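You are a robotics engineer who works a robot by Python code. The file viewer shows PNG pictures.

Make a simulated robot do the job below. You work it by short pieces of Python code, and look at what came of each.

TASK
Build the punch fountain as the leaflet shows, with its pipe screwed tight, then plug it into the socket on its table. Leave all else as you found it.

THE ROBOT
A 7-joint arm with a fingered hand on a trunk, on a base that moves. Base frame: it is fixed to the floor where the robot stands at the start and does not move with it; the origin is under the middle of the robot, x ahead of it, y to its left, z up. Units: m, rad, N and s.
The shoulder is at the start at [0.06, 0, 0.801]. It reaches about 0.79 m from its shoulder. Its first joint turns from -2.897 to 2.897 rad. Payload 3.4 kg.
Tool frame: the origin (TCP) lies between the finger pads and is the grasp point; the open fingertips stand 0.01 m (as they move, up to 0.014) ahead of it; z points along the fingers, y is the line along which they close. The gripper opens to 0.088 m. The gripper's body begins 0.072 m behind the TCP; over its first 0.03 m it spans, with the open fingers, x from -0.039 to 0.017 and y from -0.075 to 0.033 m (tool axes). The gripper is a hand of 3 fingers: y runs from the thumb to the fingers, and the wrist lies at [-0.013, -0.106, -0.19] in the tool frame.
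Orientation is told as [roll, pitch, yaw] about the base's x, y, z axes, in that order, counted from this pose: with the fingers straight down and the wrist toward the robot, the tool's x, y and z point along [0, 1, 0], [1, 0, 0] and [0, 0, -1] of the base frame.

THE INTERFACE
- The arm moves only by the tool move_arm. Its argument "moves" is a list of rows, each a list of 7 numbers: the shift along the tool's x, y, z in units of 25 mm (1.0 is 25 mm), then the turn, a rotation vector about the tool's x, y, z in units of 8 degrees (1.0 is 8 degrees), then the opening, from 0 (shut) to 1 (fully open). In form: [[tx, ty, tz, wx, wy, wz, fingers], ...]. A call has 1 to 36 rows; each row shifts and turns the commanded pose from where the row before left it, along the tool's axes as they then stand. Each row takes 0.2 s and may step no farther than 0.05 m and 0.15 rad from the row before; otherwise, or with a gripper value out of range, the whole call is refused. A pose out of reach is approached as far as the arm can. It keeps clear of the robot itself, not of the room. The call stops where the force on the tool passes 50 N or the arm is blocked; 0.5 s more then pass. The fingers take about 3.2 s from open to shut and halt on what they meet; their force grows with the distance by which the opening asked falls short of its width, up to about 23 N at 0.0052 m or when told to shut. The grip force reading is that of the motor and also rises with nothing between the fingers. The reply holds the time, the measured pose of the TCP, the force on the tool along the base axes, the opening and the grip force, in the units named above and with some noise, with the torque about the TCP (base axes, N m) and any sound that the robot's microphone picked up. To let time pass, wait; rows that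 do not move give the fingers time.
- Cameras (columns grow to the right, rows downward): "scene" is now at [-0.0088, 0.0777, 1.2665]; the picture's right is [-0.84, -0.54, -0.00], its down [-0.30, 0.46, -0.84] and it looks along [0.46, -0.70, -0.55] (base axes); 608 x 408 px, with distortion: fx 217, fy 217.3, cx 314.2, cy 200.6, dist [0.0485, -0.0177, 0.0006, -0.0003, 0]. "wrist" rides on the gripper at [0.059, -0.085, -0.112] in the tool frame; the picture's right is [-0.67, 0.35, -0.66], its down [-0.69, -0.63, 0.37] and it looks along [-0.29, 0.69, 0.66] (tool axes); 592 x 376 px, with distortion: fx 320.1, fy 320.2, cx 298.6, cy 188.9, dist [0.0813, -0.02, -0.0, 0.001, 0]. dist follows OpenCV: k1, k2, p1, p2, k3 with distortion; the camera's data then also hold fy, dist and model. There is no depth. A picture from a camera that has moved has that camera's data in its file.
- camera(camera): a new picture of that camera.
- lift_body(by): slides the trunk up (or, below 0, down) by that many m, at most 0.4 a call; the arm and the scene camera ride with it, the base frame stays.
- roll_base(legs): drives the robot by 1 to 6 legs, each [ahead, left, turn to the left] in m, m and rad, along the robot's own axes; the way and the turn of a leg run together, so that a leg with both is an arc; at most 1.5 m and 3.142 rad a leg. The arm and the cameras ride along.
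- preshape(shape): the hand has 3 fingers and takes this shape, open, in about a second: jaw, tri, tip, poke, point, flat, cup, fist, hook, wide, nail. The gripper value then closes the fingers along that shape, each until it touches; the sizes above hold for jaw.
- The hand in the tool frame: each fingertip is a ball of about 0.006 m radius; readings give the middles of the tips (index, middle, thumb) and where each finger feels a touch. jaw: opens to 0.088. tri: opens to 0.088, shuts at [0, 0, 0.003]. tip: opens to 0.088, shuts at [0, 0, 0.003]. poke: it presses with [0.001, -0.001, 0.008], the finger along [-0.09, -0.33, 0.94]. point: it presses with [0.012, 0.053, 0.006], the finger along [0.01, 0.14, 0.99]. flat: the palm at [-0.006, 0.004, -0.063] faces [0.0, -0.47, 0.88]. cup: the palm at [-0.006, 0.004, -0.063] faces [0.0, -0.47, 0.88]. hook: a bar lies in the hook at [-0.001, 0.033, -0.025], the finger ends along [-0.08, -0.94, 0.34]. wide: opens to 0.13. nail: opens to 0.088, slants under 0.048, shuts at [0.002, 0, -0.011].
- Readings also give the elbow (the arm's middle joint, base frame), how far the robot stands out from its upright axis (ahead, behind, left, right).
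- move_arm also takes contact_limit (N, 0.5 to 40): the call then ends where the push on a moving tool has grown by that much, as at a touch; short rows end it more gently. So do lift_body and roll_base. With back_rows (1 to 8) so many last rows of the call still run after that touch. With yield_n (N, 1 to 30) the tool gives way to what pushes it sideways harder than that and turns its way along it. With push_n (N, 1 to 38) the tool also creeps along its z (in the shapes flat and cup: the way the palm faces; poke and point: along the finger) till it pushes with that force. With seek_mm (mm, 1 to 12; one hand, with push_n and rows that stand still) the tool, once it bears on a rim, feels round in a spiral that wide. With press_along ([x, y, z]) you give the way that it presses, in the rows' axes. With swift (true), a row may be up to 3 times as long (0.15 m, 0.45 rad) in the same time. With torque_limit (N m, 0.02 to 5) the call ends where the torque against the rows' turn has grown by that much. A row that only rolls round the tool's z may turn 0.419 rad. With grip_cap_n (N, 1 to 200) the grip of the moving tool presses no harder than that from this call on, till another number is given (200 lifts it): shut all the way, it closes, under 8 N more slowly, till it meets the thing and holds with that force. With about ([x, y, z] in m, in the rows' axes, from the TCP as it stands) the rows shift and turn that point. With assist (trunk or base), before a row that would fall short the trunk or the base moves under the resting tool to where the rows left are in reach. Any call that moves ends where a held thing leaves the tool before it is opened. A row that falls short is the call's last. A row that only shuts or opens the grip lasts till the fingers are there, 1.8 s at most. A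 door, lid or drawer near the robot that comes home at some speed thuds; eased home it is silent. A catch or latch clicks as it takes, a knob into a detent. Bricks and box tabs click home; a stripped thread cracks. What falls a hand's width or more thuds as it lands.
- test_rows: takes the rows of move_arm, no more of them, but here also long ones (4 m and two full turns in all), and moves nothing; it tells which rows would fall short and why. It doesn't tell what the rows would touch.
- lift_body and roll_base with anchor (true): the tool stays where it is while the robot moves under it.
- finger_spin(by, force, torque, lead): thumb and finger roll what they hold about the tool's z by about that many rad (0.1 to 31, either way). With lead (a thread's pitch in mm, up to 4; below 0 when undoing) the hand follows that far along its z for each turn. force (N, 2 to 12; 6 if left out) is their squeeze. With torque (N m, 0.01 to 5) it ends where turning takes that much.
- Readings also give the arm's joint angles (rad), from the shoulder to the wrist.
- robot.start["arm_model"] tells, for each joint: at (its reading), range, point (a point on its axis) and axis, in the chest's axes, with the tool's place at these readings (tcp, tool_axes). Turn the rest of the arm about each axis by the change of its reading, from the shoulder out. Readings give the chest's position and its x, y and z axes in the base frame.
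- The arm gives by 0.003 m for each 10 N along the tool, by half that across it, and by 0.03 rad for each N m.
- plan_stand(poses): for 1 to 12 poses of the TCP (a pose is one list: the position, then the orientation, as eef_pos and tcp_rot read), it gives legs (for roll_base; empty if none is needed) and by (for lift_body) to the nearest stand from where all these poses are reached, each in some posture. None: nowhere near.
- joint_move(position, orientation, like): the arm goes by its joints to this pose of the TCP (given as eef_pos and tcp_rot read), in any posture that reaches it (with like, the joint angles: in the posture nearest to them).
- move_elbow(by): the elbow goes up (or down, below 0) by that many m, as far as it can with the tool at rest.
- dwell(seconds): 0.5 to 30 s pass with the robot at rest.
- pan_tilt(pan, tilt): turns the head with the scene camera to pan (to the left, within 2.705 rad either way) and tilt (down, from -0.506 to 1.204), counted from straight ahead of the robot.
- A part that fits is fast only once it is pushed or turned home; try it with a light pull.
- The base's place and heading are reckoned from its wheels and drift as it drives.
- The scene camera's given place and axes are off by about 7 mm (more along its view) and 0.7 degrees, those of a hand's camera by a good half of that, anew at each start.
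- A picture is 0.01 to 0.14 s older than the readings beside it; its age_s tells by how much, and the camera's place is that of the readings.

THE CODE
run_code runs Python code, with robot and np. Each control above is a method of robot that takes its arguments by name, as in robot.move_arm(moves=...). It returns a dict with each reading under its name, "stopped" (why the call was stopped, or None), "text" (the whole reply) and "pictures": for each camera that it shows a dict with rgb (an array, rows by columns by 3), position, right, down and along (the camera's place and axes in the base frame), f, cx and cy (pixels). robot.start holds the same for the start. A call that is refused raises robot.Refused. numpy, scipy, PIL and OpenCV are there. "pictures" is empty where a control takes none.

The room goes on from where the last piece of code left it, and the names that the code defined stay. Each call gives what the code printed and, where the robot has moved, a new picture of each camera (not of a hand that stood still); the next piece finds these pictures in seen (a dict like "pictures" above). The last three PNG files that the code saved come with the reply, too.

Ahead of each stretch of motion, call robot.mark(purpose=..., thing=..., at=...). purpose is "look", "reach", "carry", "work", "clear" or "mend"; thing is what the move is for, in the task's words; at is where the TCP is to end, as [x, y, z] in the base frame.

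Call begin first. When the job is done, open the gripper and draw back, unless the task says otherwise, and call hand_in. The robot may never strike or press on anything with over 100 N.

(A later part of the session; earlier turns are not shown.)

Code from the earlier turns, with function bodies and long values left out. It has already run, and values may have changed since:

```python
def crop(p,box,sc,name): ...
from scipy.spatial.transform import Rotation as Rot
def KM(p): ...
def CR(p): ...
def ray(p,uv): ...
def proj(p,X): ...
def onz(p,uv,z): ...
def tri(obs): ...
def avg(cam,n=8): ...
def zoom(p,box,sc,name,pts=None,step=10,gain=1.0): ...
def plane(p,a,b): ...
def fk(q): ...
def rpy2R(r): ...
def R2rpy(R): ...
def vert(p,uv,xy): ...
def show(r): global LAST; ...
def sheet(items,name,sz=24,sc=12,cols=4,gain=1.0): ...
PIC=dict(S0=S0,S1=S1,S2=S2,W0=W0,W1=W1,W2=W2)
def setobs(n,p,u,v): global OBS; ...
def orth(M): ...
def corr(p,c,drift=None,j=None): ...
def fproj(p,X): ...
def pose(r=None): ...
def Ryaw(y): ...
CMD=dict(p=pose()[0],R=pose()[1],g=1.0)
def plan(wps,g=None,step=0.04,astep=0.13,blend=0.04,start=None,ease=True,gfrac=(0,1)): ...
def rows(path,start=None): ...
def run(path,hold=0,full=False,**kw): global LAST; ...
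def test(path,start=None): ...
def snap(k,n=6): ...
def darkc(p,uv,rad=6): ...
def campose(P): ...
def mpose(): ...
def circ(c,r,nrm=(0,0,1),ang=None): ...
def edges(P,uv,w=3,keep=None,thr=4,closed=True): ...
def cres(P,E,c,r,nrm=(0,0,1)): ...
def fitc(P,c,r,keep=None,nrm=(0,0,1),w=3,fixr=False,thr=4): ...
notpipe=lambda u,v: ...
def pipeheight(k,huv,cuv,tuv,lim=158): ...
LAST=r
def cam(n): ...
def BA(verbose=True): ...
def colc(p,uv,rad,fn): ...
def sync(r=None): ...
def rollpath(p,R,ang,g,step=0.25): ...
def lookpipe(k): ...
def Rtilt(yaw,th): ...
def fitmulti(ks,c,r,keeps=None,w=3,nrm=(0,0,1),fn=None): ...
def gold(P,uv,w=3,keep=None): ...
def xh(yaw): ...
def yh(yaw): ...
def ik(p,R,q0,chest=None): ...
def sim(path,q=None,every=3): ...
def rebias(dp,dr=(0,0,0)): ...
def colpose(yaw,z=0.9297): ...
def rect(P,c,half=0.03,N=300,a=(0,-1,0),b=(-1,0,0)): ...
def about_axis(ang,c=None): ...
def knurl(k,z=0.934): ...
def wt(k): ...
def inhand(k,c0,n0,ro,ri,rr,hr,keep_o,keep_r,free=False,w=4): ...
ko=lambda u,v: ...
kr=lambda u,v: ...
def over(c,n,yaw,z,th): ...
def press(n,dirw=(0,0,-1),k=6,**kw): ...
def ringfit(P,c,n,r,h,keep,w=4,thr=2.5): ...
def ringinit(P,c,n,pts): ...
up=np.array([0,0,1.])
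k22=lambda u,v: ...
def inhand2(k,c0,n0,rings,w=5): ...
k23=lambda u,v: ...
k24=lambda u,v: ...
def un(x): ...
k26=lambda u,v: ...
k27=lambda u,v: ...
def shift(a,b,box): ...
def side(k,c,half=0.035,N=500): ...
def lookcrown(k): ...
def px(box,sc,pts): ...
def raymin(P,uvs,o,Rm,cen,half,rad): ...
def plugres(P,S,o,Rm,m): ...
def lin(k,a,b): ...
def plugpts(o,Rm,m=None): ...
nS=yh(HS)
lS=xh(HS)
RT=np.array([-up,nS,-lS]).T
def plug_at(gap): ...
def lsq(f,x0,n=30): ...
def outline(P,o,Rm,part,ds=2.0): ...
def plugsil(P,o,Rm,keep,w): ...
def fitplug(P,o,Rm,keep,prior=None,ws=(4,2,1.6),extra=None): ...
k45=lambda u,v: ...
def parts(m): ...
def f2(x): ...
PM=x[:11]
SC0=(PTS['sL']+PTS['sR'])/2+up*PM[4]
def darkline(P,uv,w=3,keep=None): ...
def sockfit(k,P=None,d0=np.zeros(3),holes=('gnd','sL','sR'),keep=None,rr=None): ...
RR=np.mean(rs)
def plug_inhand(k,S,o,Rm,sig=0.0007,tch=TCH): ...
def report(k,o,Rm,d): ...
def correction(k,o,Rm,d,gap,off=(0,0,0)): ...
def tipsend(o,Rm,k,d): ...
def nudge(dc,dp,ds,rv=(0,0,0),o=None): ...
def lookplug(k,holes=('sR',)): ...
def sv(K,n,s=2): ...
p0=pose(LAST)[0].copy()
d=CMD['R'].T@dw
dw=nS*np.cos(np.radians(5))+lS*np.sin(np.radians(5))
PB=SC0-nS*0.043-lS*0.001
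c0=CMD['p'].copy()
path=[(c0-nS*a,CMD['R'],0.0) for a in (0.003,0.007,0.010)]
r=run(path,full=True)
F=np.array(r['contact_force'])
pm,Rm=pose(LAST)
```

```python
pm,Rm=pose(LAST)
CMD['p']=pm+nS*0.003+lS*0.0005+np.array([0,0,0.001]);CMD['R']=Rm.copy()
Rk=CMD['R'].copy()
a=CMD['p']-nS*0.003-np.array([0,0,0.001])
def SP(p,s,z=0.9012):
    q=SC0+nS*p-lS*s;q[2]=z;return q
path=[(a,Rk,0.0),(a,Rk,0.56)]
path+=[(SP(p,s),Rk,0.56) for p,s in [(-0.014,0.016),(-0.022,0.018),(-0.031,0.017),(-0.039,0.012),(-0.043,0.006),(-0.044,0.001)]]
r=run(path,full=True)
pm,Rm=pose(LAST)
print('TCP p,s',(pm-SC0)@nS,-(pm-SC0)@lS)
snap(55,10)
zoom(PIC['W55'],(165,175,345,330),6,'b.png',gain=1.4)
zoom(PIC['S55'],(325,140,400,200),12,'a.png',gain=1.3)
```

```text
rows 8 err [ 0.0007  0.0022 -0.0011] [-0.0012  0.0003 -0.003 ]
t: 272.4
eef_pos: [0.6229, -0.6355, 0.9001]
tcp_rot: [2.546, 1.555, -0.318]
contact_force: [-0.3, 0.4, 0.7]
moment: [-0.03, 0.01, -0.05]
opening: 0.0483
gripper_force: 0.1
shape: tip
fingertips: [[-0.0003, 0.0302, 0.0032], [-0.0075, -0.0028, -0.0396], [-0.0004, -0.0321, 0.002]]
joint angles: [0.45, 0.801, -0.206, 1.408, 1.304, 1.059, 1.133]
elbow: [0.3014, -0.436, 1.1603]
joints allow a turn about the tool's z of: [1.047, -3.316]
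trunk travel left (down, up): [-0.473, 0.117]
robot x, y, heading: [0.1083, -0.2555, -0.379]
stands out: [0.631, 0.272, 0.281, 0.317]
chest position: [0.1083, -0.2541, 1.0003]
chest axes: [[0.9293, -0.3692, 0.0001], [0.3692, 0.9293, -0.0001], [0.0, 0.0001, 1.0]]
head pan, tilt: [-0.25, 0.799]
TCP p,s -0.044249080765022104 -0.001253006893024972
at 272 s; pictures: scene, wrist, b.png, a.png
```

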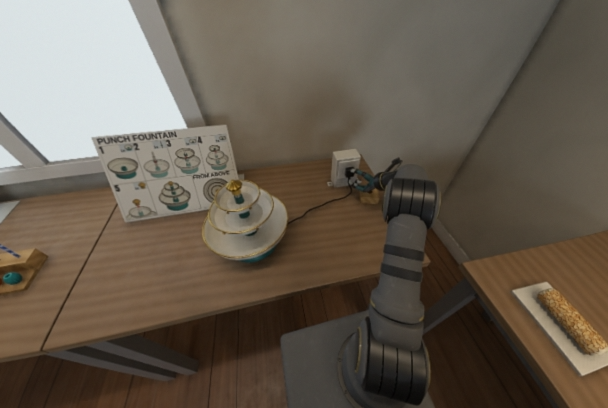

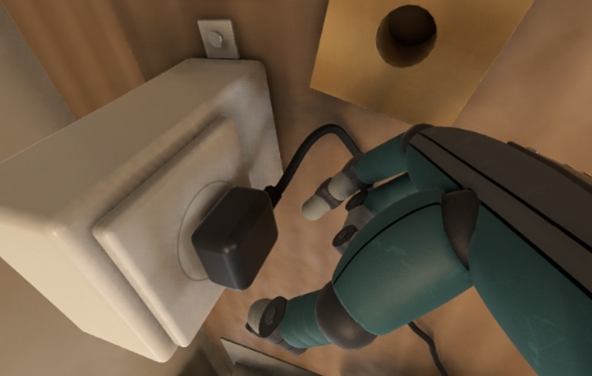

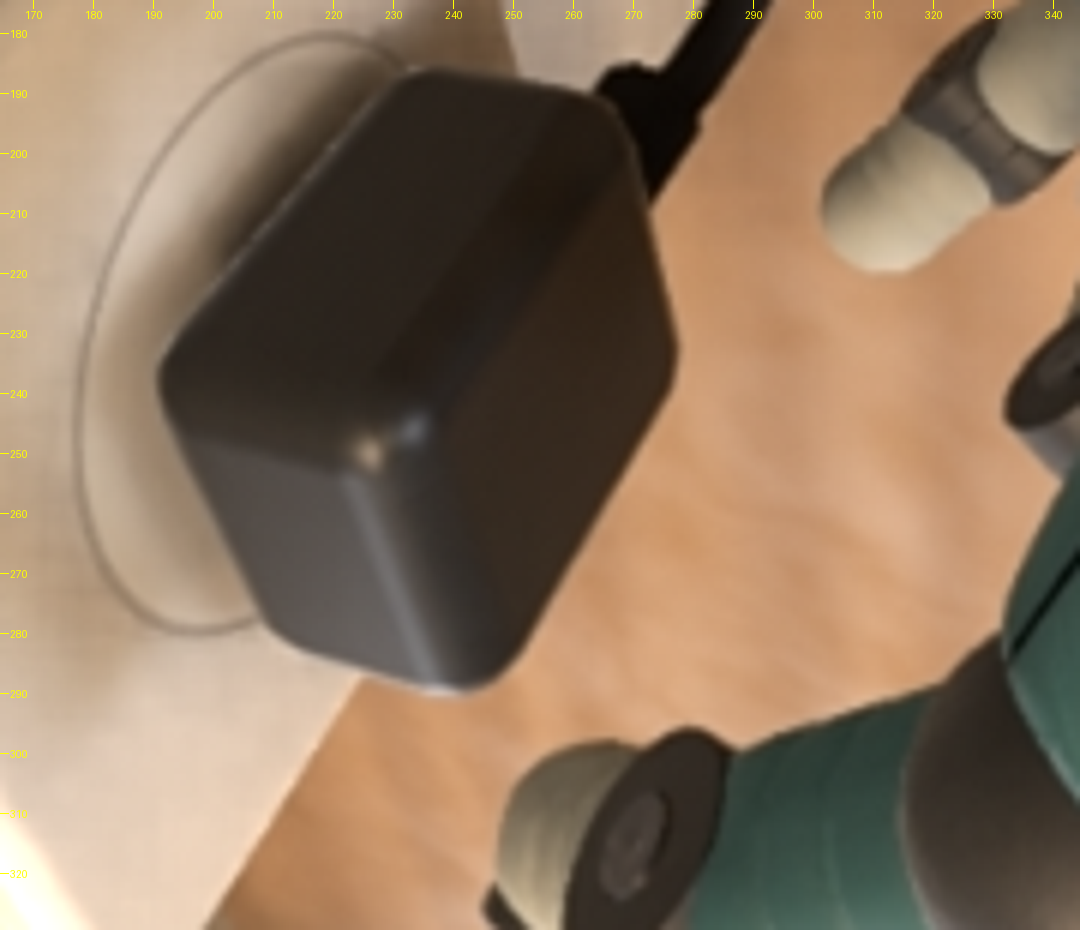

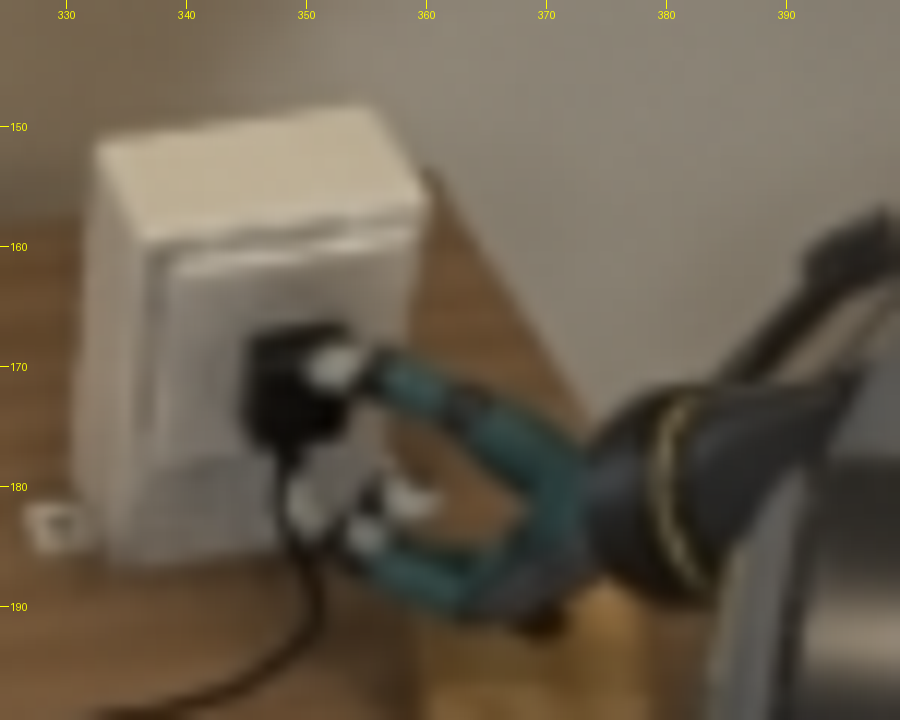

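```python
from scipy.ndimage import map_coordinates,gaussian_filter
import cv2
from scipy.optimize import least_squares
def edges_on(P,U,w=4):
    g=np.log(gaussian_filter(P['rgb'].astype(float).mean(2),0.6)+25)
    T=np.roll(U,-1,0)-np.roll(U,1,0);N=np.c_[T[:,1],-T[:,0]];N/=np.linalg.norm(N,axis=1)[:,None]
    if ((U-U.mean(0))*N).sum()<0:N=-N
    t=np.arange(-w,w+.01,0.1);E=[]
    for u,n in zip(U,N):
        q=u+t[:,None]*n;v=map_coordinates(g,[q[:,1],q[:,0]],order=3);dv=np.gradient(v,t);i=dv.argmax()
        if 0<i<len(t)-1 and dv[i]>0.12:E.append(q[i])
    return np.array(E)
def gapfit(K,keepring,keepedge=lambda u,v:True,g0=0.004,box=(165,165,345,320)):
    P=cam(K)
    d,_,ER=sockfit(K,d0=np.zeros(3),rr=RR,keep=keepring,holes=())
    x=np.array([g0*1e3,0,0,0,0,0.])
    def ol(x): return outline(P,plug_at(x[0]*1e-3)+d+RT@np.array([x[1],0,x[2]])*1e-3,RT@Rot.from_rotvec(np.radians(x[3:])).as_matrix(),parts(PM)['body'])
    for w in (6,3,2):
        E=np.array([e for e in edges_on(P,ol(x)[0],w) if keepedge(*e)])
        def res(x):
            H=ol(x)[1];return np.r_[[cv2.pointPolygonTest(H,(float(u),float(v)),True) for u,v in E],x[1:3]/0.3,x[3:]/1.0]
        so=least_squares(res,x,loss='soft_l1',f_scale=0.4,diff_step=None,jac=lambda x:np.array([(res(x+0.05*e)-res(x-0.05*e))/0.1 for e in np.eye(6)]).T);x=so.x
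    print('gap mm, dc, ds, rot',x.round(2),'rms',np.sqrt(np.mean(so.fun[:len(E)]**2)).round(2),len(E),'d along nS',d@nS)
    zoom(PIC[K],box,6,'b.png',gain=1.3,pts=np.vstack([ER,ol(x)[0]]))
    return x,d
x55,d55=gapfit('W55',lambda u,v:u<190 or (v<186 and u<228) or (v>270 and u<203) or (u<205 and v<205))
p,R=campose(PIC['W55']);print('TCP rel socket',RT.T@(p-SC0-d55)*1000)
```

```text
W55 socket shift [-0.0016 -0.0009  0.0002] ring 0.02463 dz 0.00000 48 []
gap mm, dc, ds, rot [ 1.92  1.23 -1.67  0.09 -0.01 -0.85] rms 0.34 138 d along nS -0.0011293045974579664
TCP rel socket [  0.6476 -44.0288  -2.758 ]
at 272 s; pictures: b.png
```

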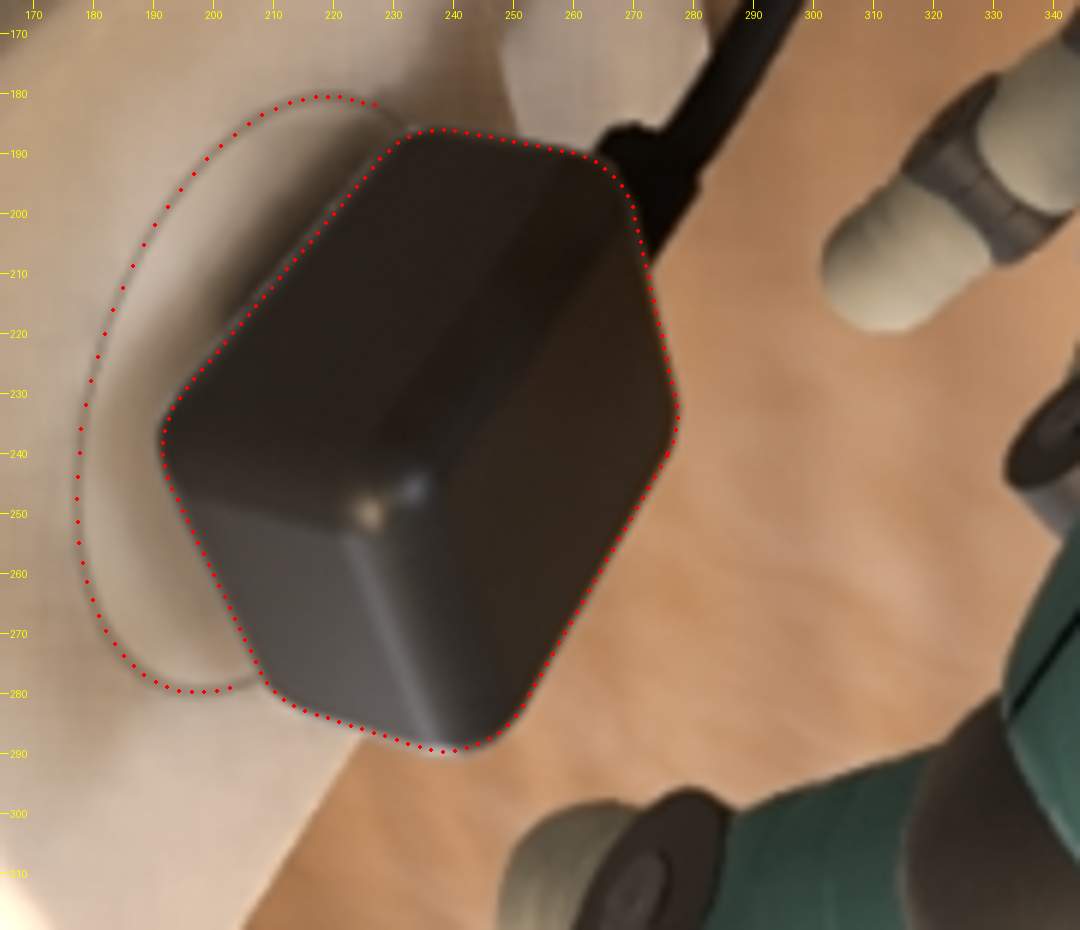

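```python
robot.mark(purpose='work',thing='plug',at=[float(a) for a in SP(-0.032,0.003)])
c0=CMD['p'].copy()
path=[(c0,Rk,0.04),(c0+nS*0.003-lS*0.002+up*0.0003,Rk,0.04),(c0+nS*0.006-lS*0.0035+up*0.0006,Rk,0.04),(c0+nS*0.008-lS*0.004+up*0.0006,Rk,0.04)]
r=run(path)
print(r['fingertips'],r.get('touch'))
p1=pose(r)[0].copy()
if not r['stopped'] and np.linalg.norm(r['contact_force'])<6 and r['opening']<0.012:
    r=press(26,dirw=nS,k=16)
    F=np.array(r['contact_force']);print('F',F@nS,F@lS,F[2])
    pm=pose(r)[0];print('TCP p,s',(pm-SC0)@nS,-(pm-SC0)@lS)
snap(56,10)
zoom(PIC['W56'],(175,165,355,320),6,'a.png',gain=1.4)
```

```text
rows 4 err [-0.0007  0.0026 -0.0009] [ 0.0003  0.003  -0.003 ]
{'stopped': None, 't': 275.5, 'eef_pos': [0.6273, -0.6419, 0.9009], 'tcp_rot': [2.586, 1.558, -0.278], 'contact_force': [-1.2, 2.6, -0.1], 'moment': [-0.01, 0.03, 0.0], 'opening': 0.003, 'gripper_force': 0.0, 'joint angles': [0.452, 0.834, -0.208, 1.347, 1.293, 1.072, 1.164]}
[[0.0009, 0.0083, 0.0042], [-0.0075, -0.0028, -0.0396], [-0.0003, -0.0076, 0.0033]] [[0.0042, 0.0101, 0.0103], None, None]
rows 16 err [ 0.0047  0.001  -0.0017] [0.0067 0.0104 0.0048]
t: 279.0
eef_pos: [0.6327, -0.6435, 0.9001]
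tcp_rot: [-2.886, 1.565, 0.541]
contact_force: [-22.9, 15.9, 0.7]
mean force: [-17.96, 12.26, -1.05]
moment: [0.14, 0.2, 0.16]
opening: 0.0046
gripper_force: 0.1
shape: tip
fingertips: [[0.0007, 0.0071, 0.003], [-0.0075, -0.0028, -0.0396], [0.0002, -0.0079, 0.002]]
touch: [[0.0032, 0.0094, 0.0102], -, -]
joint angles: [0.45, 0.871, -0.209, 1.286, 1.274, 1.086, 1.203]
elbow: [0.3073, -0.4478, 1.1438]
joints allow a turn about the tool's z of: [0.698, -3.142]
trunk travel left (down, up): [-0.473, 0.117]
robot x, y, heading: [0.1083, -0.2554, -0.379]
stands out: [0.643, 0.272, 0.281, 0.325]
chest position: [0.1066, -0.2551, 1.0003]
chest axes: [[0.9293, -0.3693, 0.0035], [0.3693, 0.9293, -0.0008], [-0.0029, 0.0021, 1.0]]
head pan, tilt: [-0.25, 0.799]
heard: snap
F -27.306738831250534 5.618008045728864 0.7
TCP p,s -0.0320932247042513 0.002250586038498685
at 279 s; pictures: scene, wrist, a.png
```

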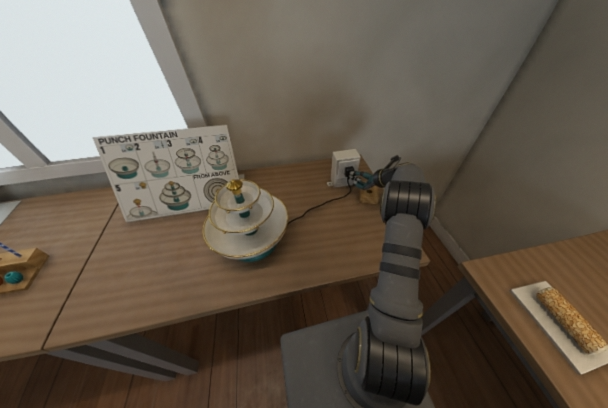

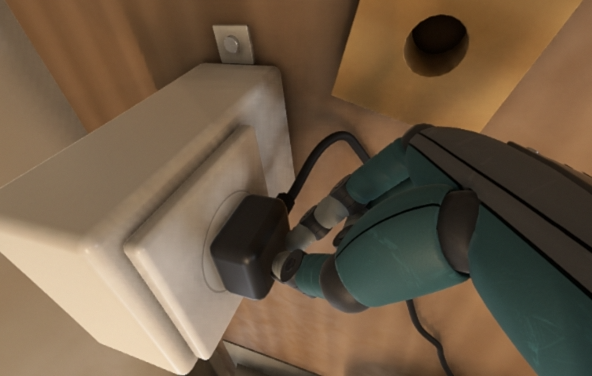

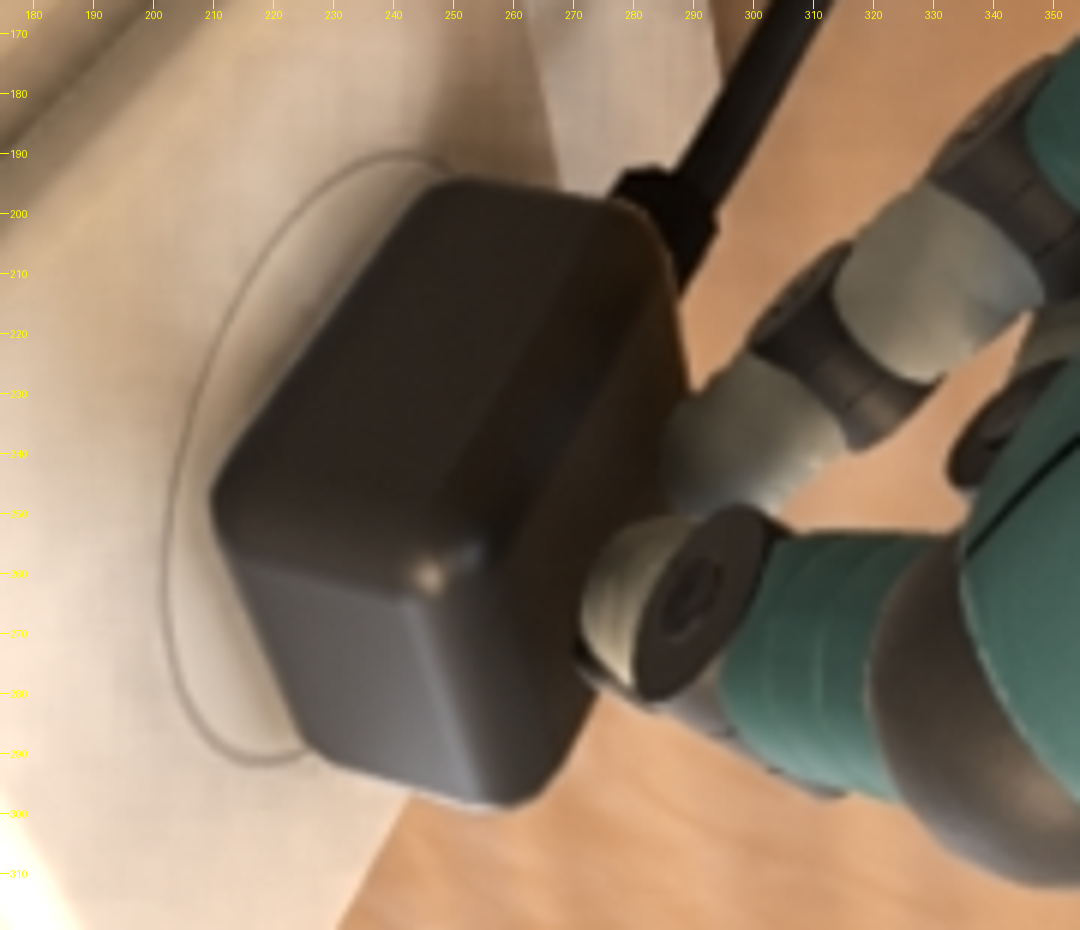

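```python
x56,d56=gapfit('W56',lambda u,v:u<208 or (v<194 and u<244) or (v>280 and u<218) or (u<222 and v<222),keepedge=lambda u,v:u<266 or (v<200 and u<274),g0=0.0,box=(175,165,355,320))
# plan the retreat
Rk=CMD['R'].copy();c0=CMD['p'].copy()
wps=[(c0-nS*0.035,Rk),(c0-nS*0.085+up*0.04,Rk),(c0-nS*0.14+up*0.12,Rk)]
path=plan(wps,g=0.04)
print(len(path),wps[-1][0]); print(test(path))
try: print(sim(path))
except Exception as e: print(e)
```

```text
W56 socket shift [-0.0014 -0.0005 -0.0012] ring 0.02463 dz -0.00000 35 []
gap mm, dc, ds, rot [-1.19  1.33 -1.38  0.4  -0.23 -0.17] rms 0.25 90 d along nS -0.0010411783727333592
7 [ 0.5034 -0.588   1.0193]
every row is in reach
fingertips at the last pose, as now bent (base frame): [[0.515, -0.591, 1.012], [0.471, -0.595, 1.022], [0.513, -0.59, 1.027]]
None
0 [ 0.46  0.82 -0.21  1.38  1.28  1.08  1.15] e 0.0000 elbow [ 0.3  -0.44  1.15] wrist [ 0.43 -0.68  1.  ]
3 [ 0.49  0.48 -0.26  1.74  1.22  1.14  1.08] e 0.0000 elbow [ 0.25 -0.4   1.22] wrist [ 0.36 -0.65  1.06]
6 [ 0.5   0.26 -0.32  1.83  1.1   1.23  1.19] e 0.0000 elbow [ 0.22 -0.36  1.24] wrist [ 0.32 -0.63  1.12]
[ 0.4982  0.2577 -0.3153  1.8337  1.1005  1.234   1.1865]
at 279 s; pictures: scene, wrist, b.png
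```

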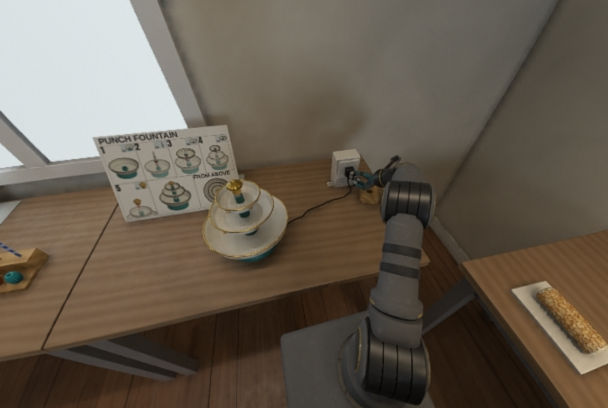

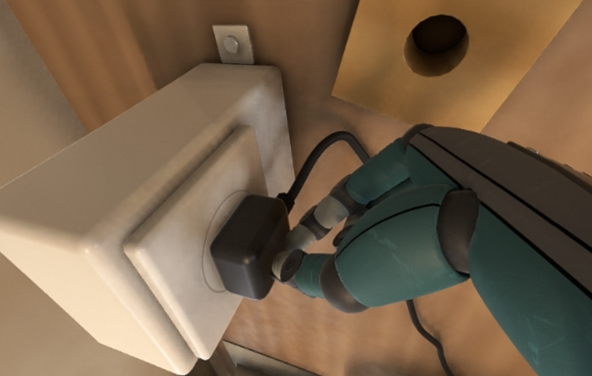

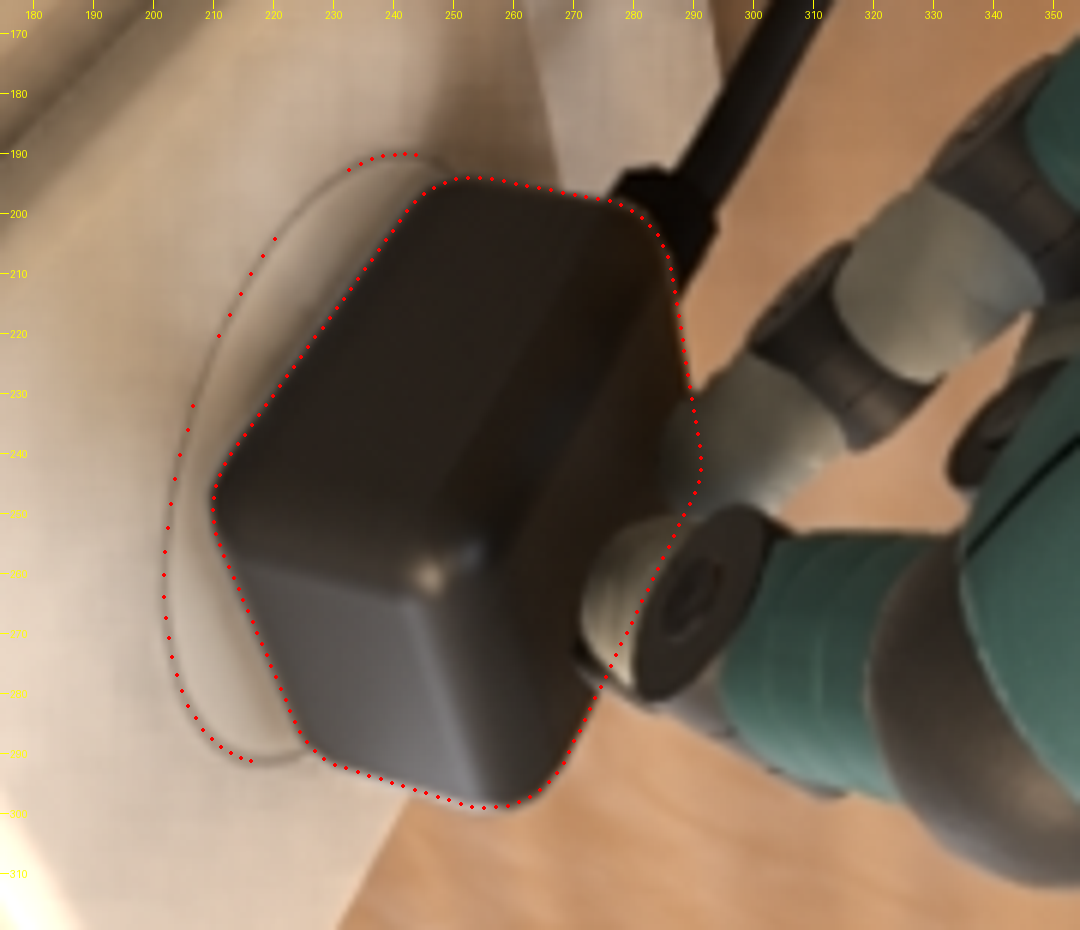

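```python
robot.mark(purpose='clear',thing='plug',at=[float(a) for a in wps[-1][0]+nS*0.012])
path=plan(wps,g=1.0,step=0.022,gfrac=(0.25,1))
r=run(path,hold=1,full=True)
snap(57,10)
zoom(PIC['S57'],(185,160,305,280),8,'a.png',gain=1.2)
zoom(PIC['S57'],(85,118,250,230),7,'b.png',gain=1.2)
sv('W57','w.png')
```

```text
rows 12 err [ 0.0092 -0.0023 -0.0009] [-0.006  -0.0073 -0.0082]
t: 281.8
eef_pos: [0.5126, -0.5903, 1.0184]
tcp_rot: [2.644, 1.559, -0.221]
contact_force: [-0.5, -0.5, -0.6]
moment: [-0.02, -0.03, 0.0]
opening: 0.0781
gripper_force: 0.0
shape: tip
fingertips: [[-0.0002, 0.0459, 0.0023], [-0.0076, -0.0029, -0.0392], [0.0002, -0.0468, 0.0024]]
joint angles: [0.501, 0.265, -0.297, 1.822, 1.115, 1.215, 1.189]
elbow: [0.2208, -0.3592, 1.2406]
joints allow a turn about the tool's z of: [2.094, -3.665]
trunk travel left (down, up): [-0.473, 0.117]
robot x, y, heading: [0.1083, -0.2555, -0.379]
stands out: [0.51, 0.272, 0.281, 0.317]
chest position: [0.1084, -0.2533, 0.9994]
chest axes: [[0.9293, -0.3692, 0.0004], [0.3692, 0.9293, -0.0001], [-0.0003, 0.0003, 1.0]]
head pan, tilt: [-0.25, 0.799]
at 282 s; pictures: scene, wrist, a.png, b.png, w.png
```

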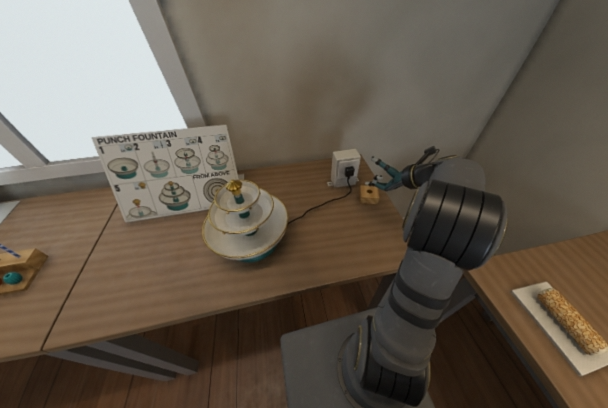

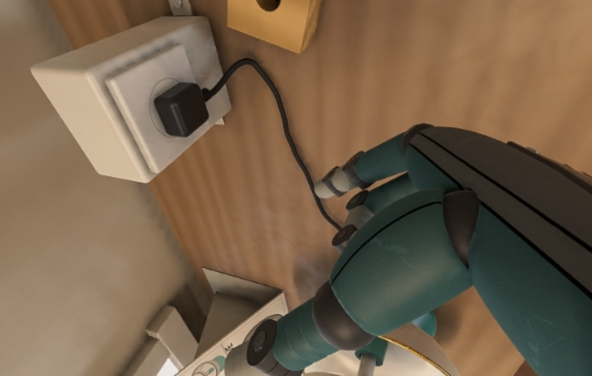

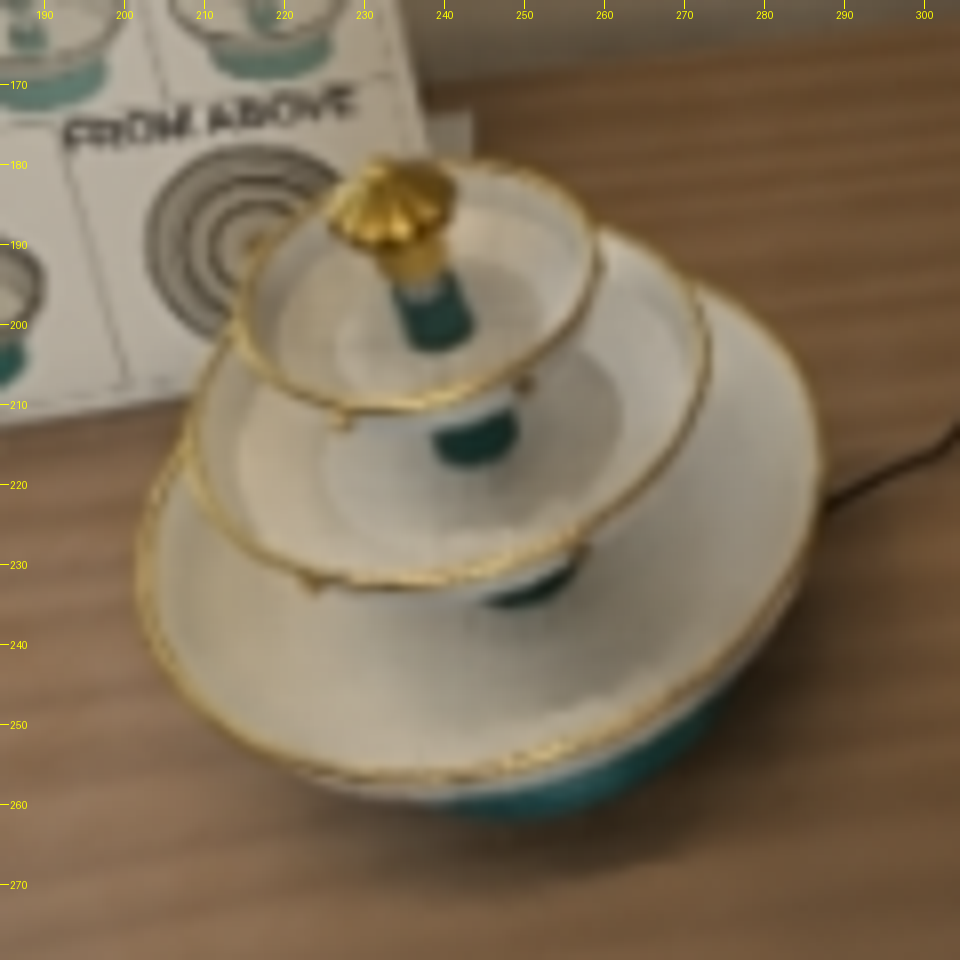

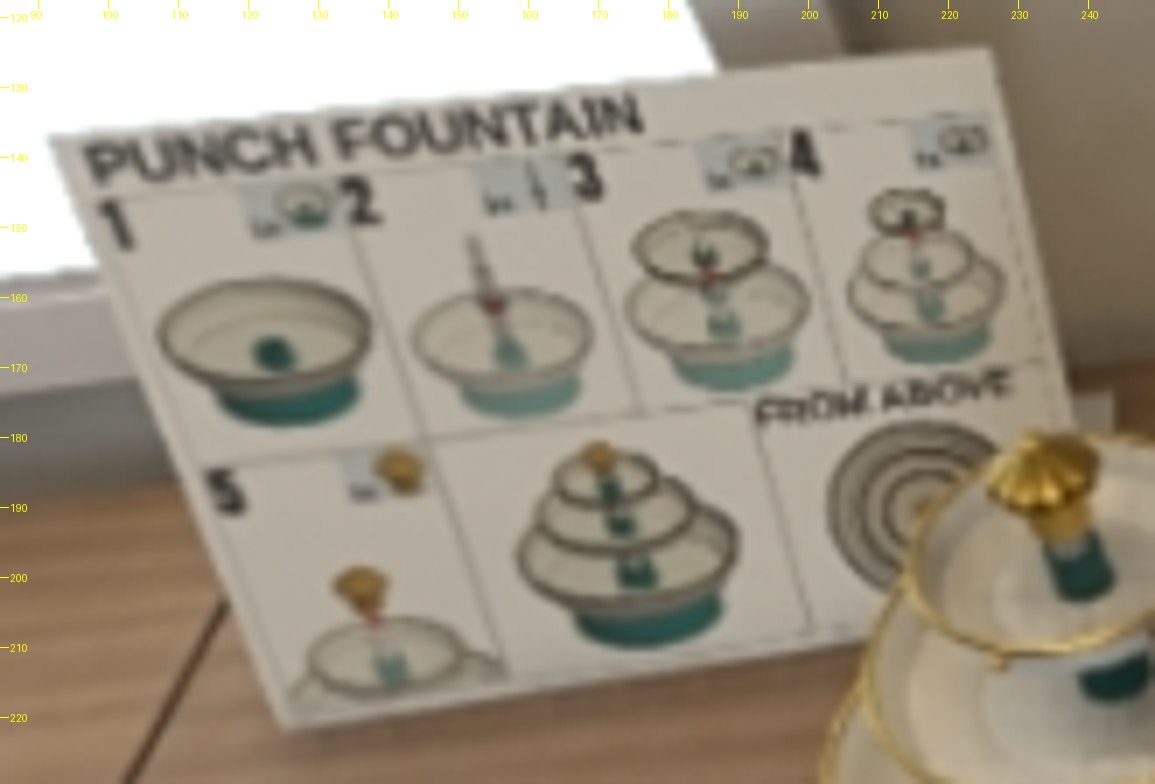

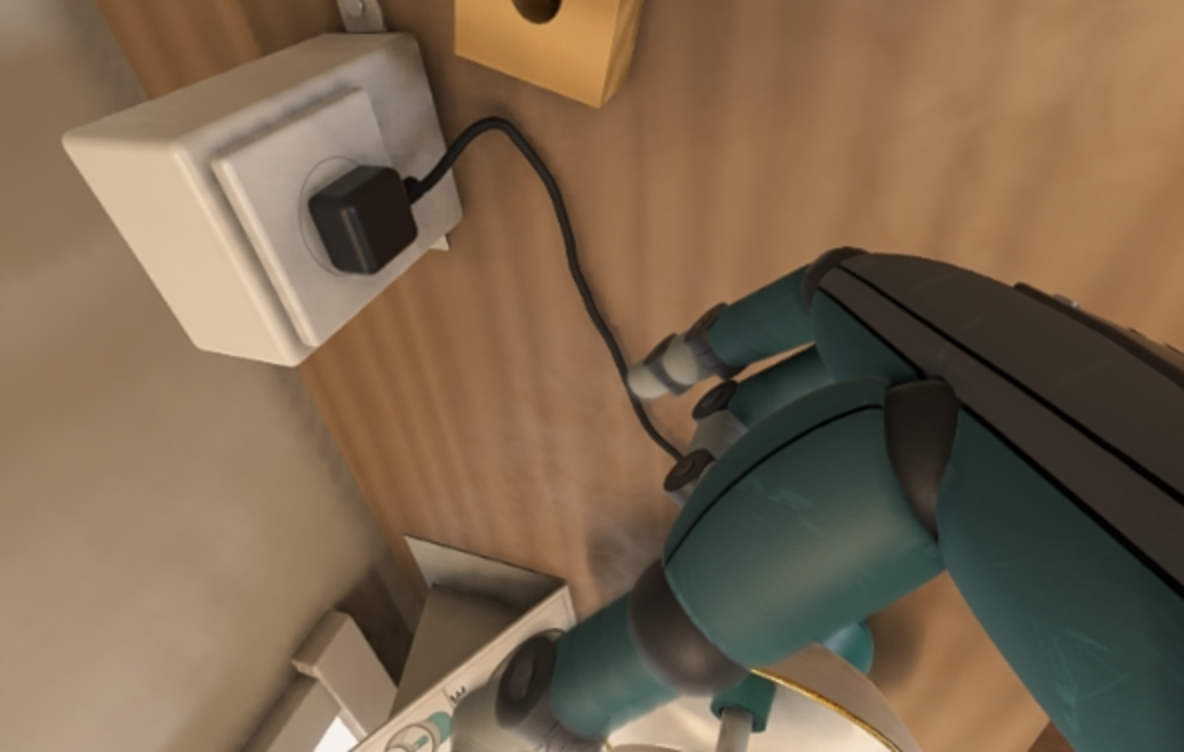

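```python
x57,d57=gapfit('W57',lambda u,v:u<153.5 or (v<82 and u<176) or (v>128 and u<164) or (u<163 and v<89),g0=0.0,box=(125,55,235,160))
zoom(PIC['W57'],(300,300,460,376),7,'a.png',gain=1.2)
```

```text
W57 socket shift [-0.0009  0.0018  0.0013] ring 0.02463 dz 0.00000 40 []
gap mm, dc, ds, rot [-0.68  0.67 -0.19  0.07  0.82  1.88] rms 0.33 79 d along nS -0.001523303185356127
at 282 s; pictures: b.png, a.png
```

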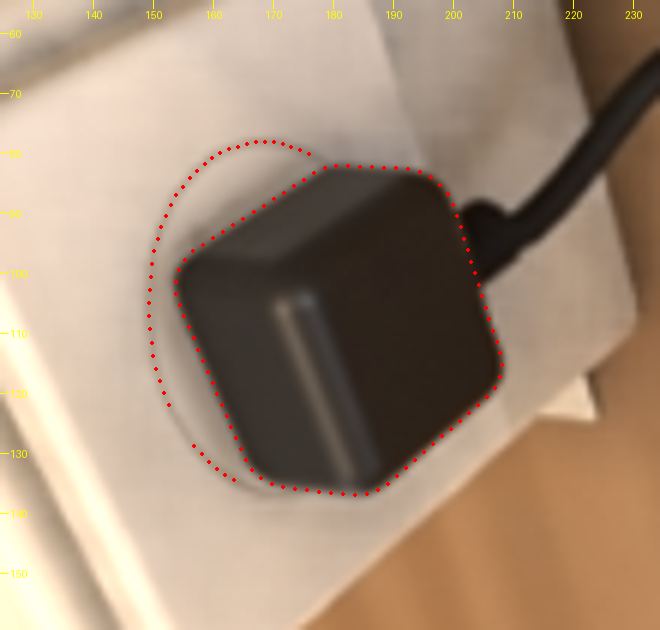

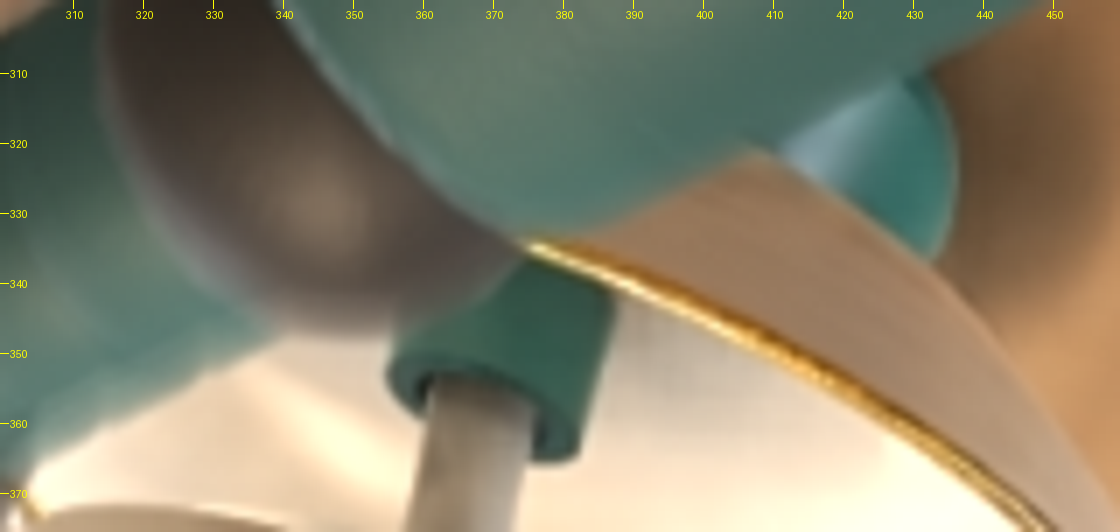

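Request:
hand_in()

```text
Handed in.
```

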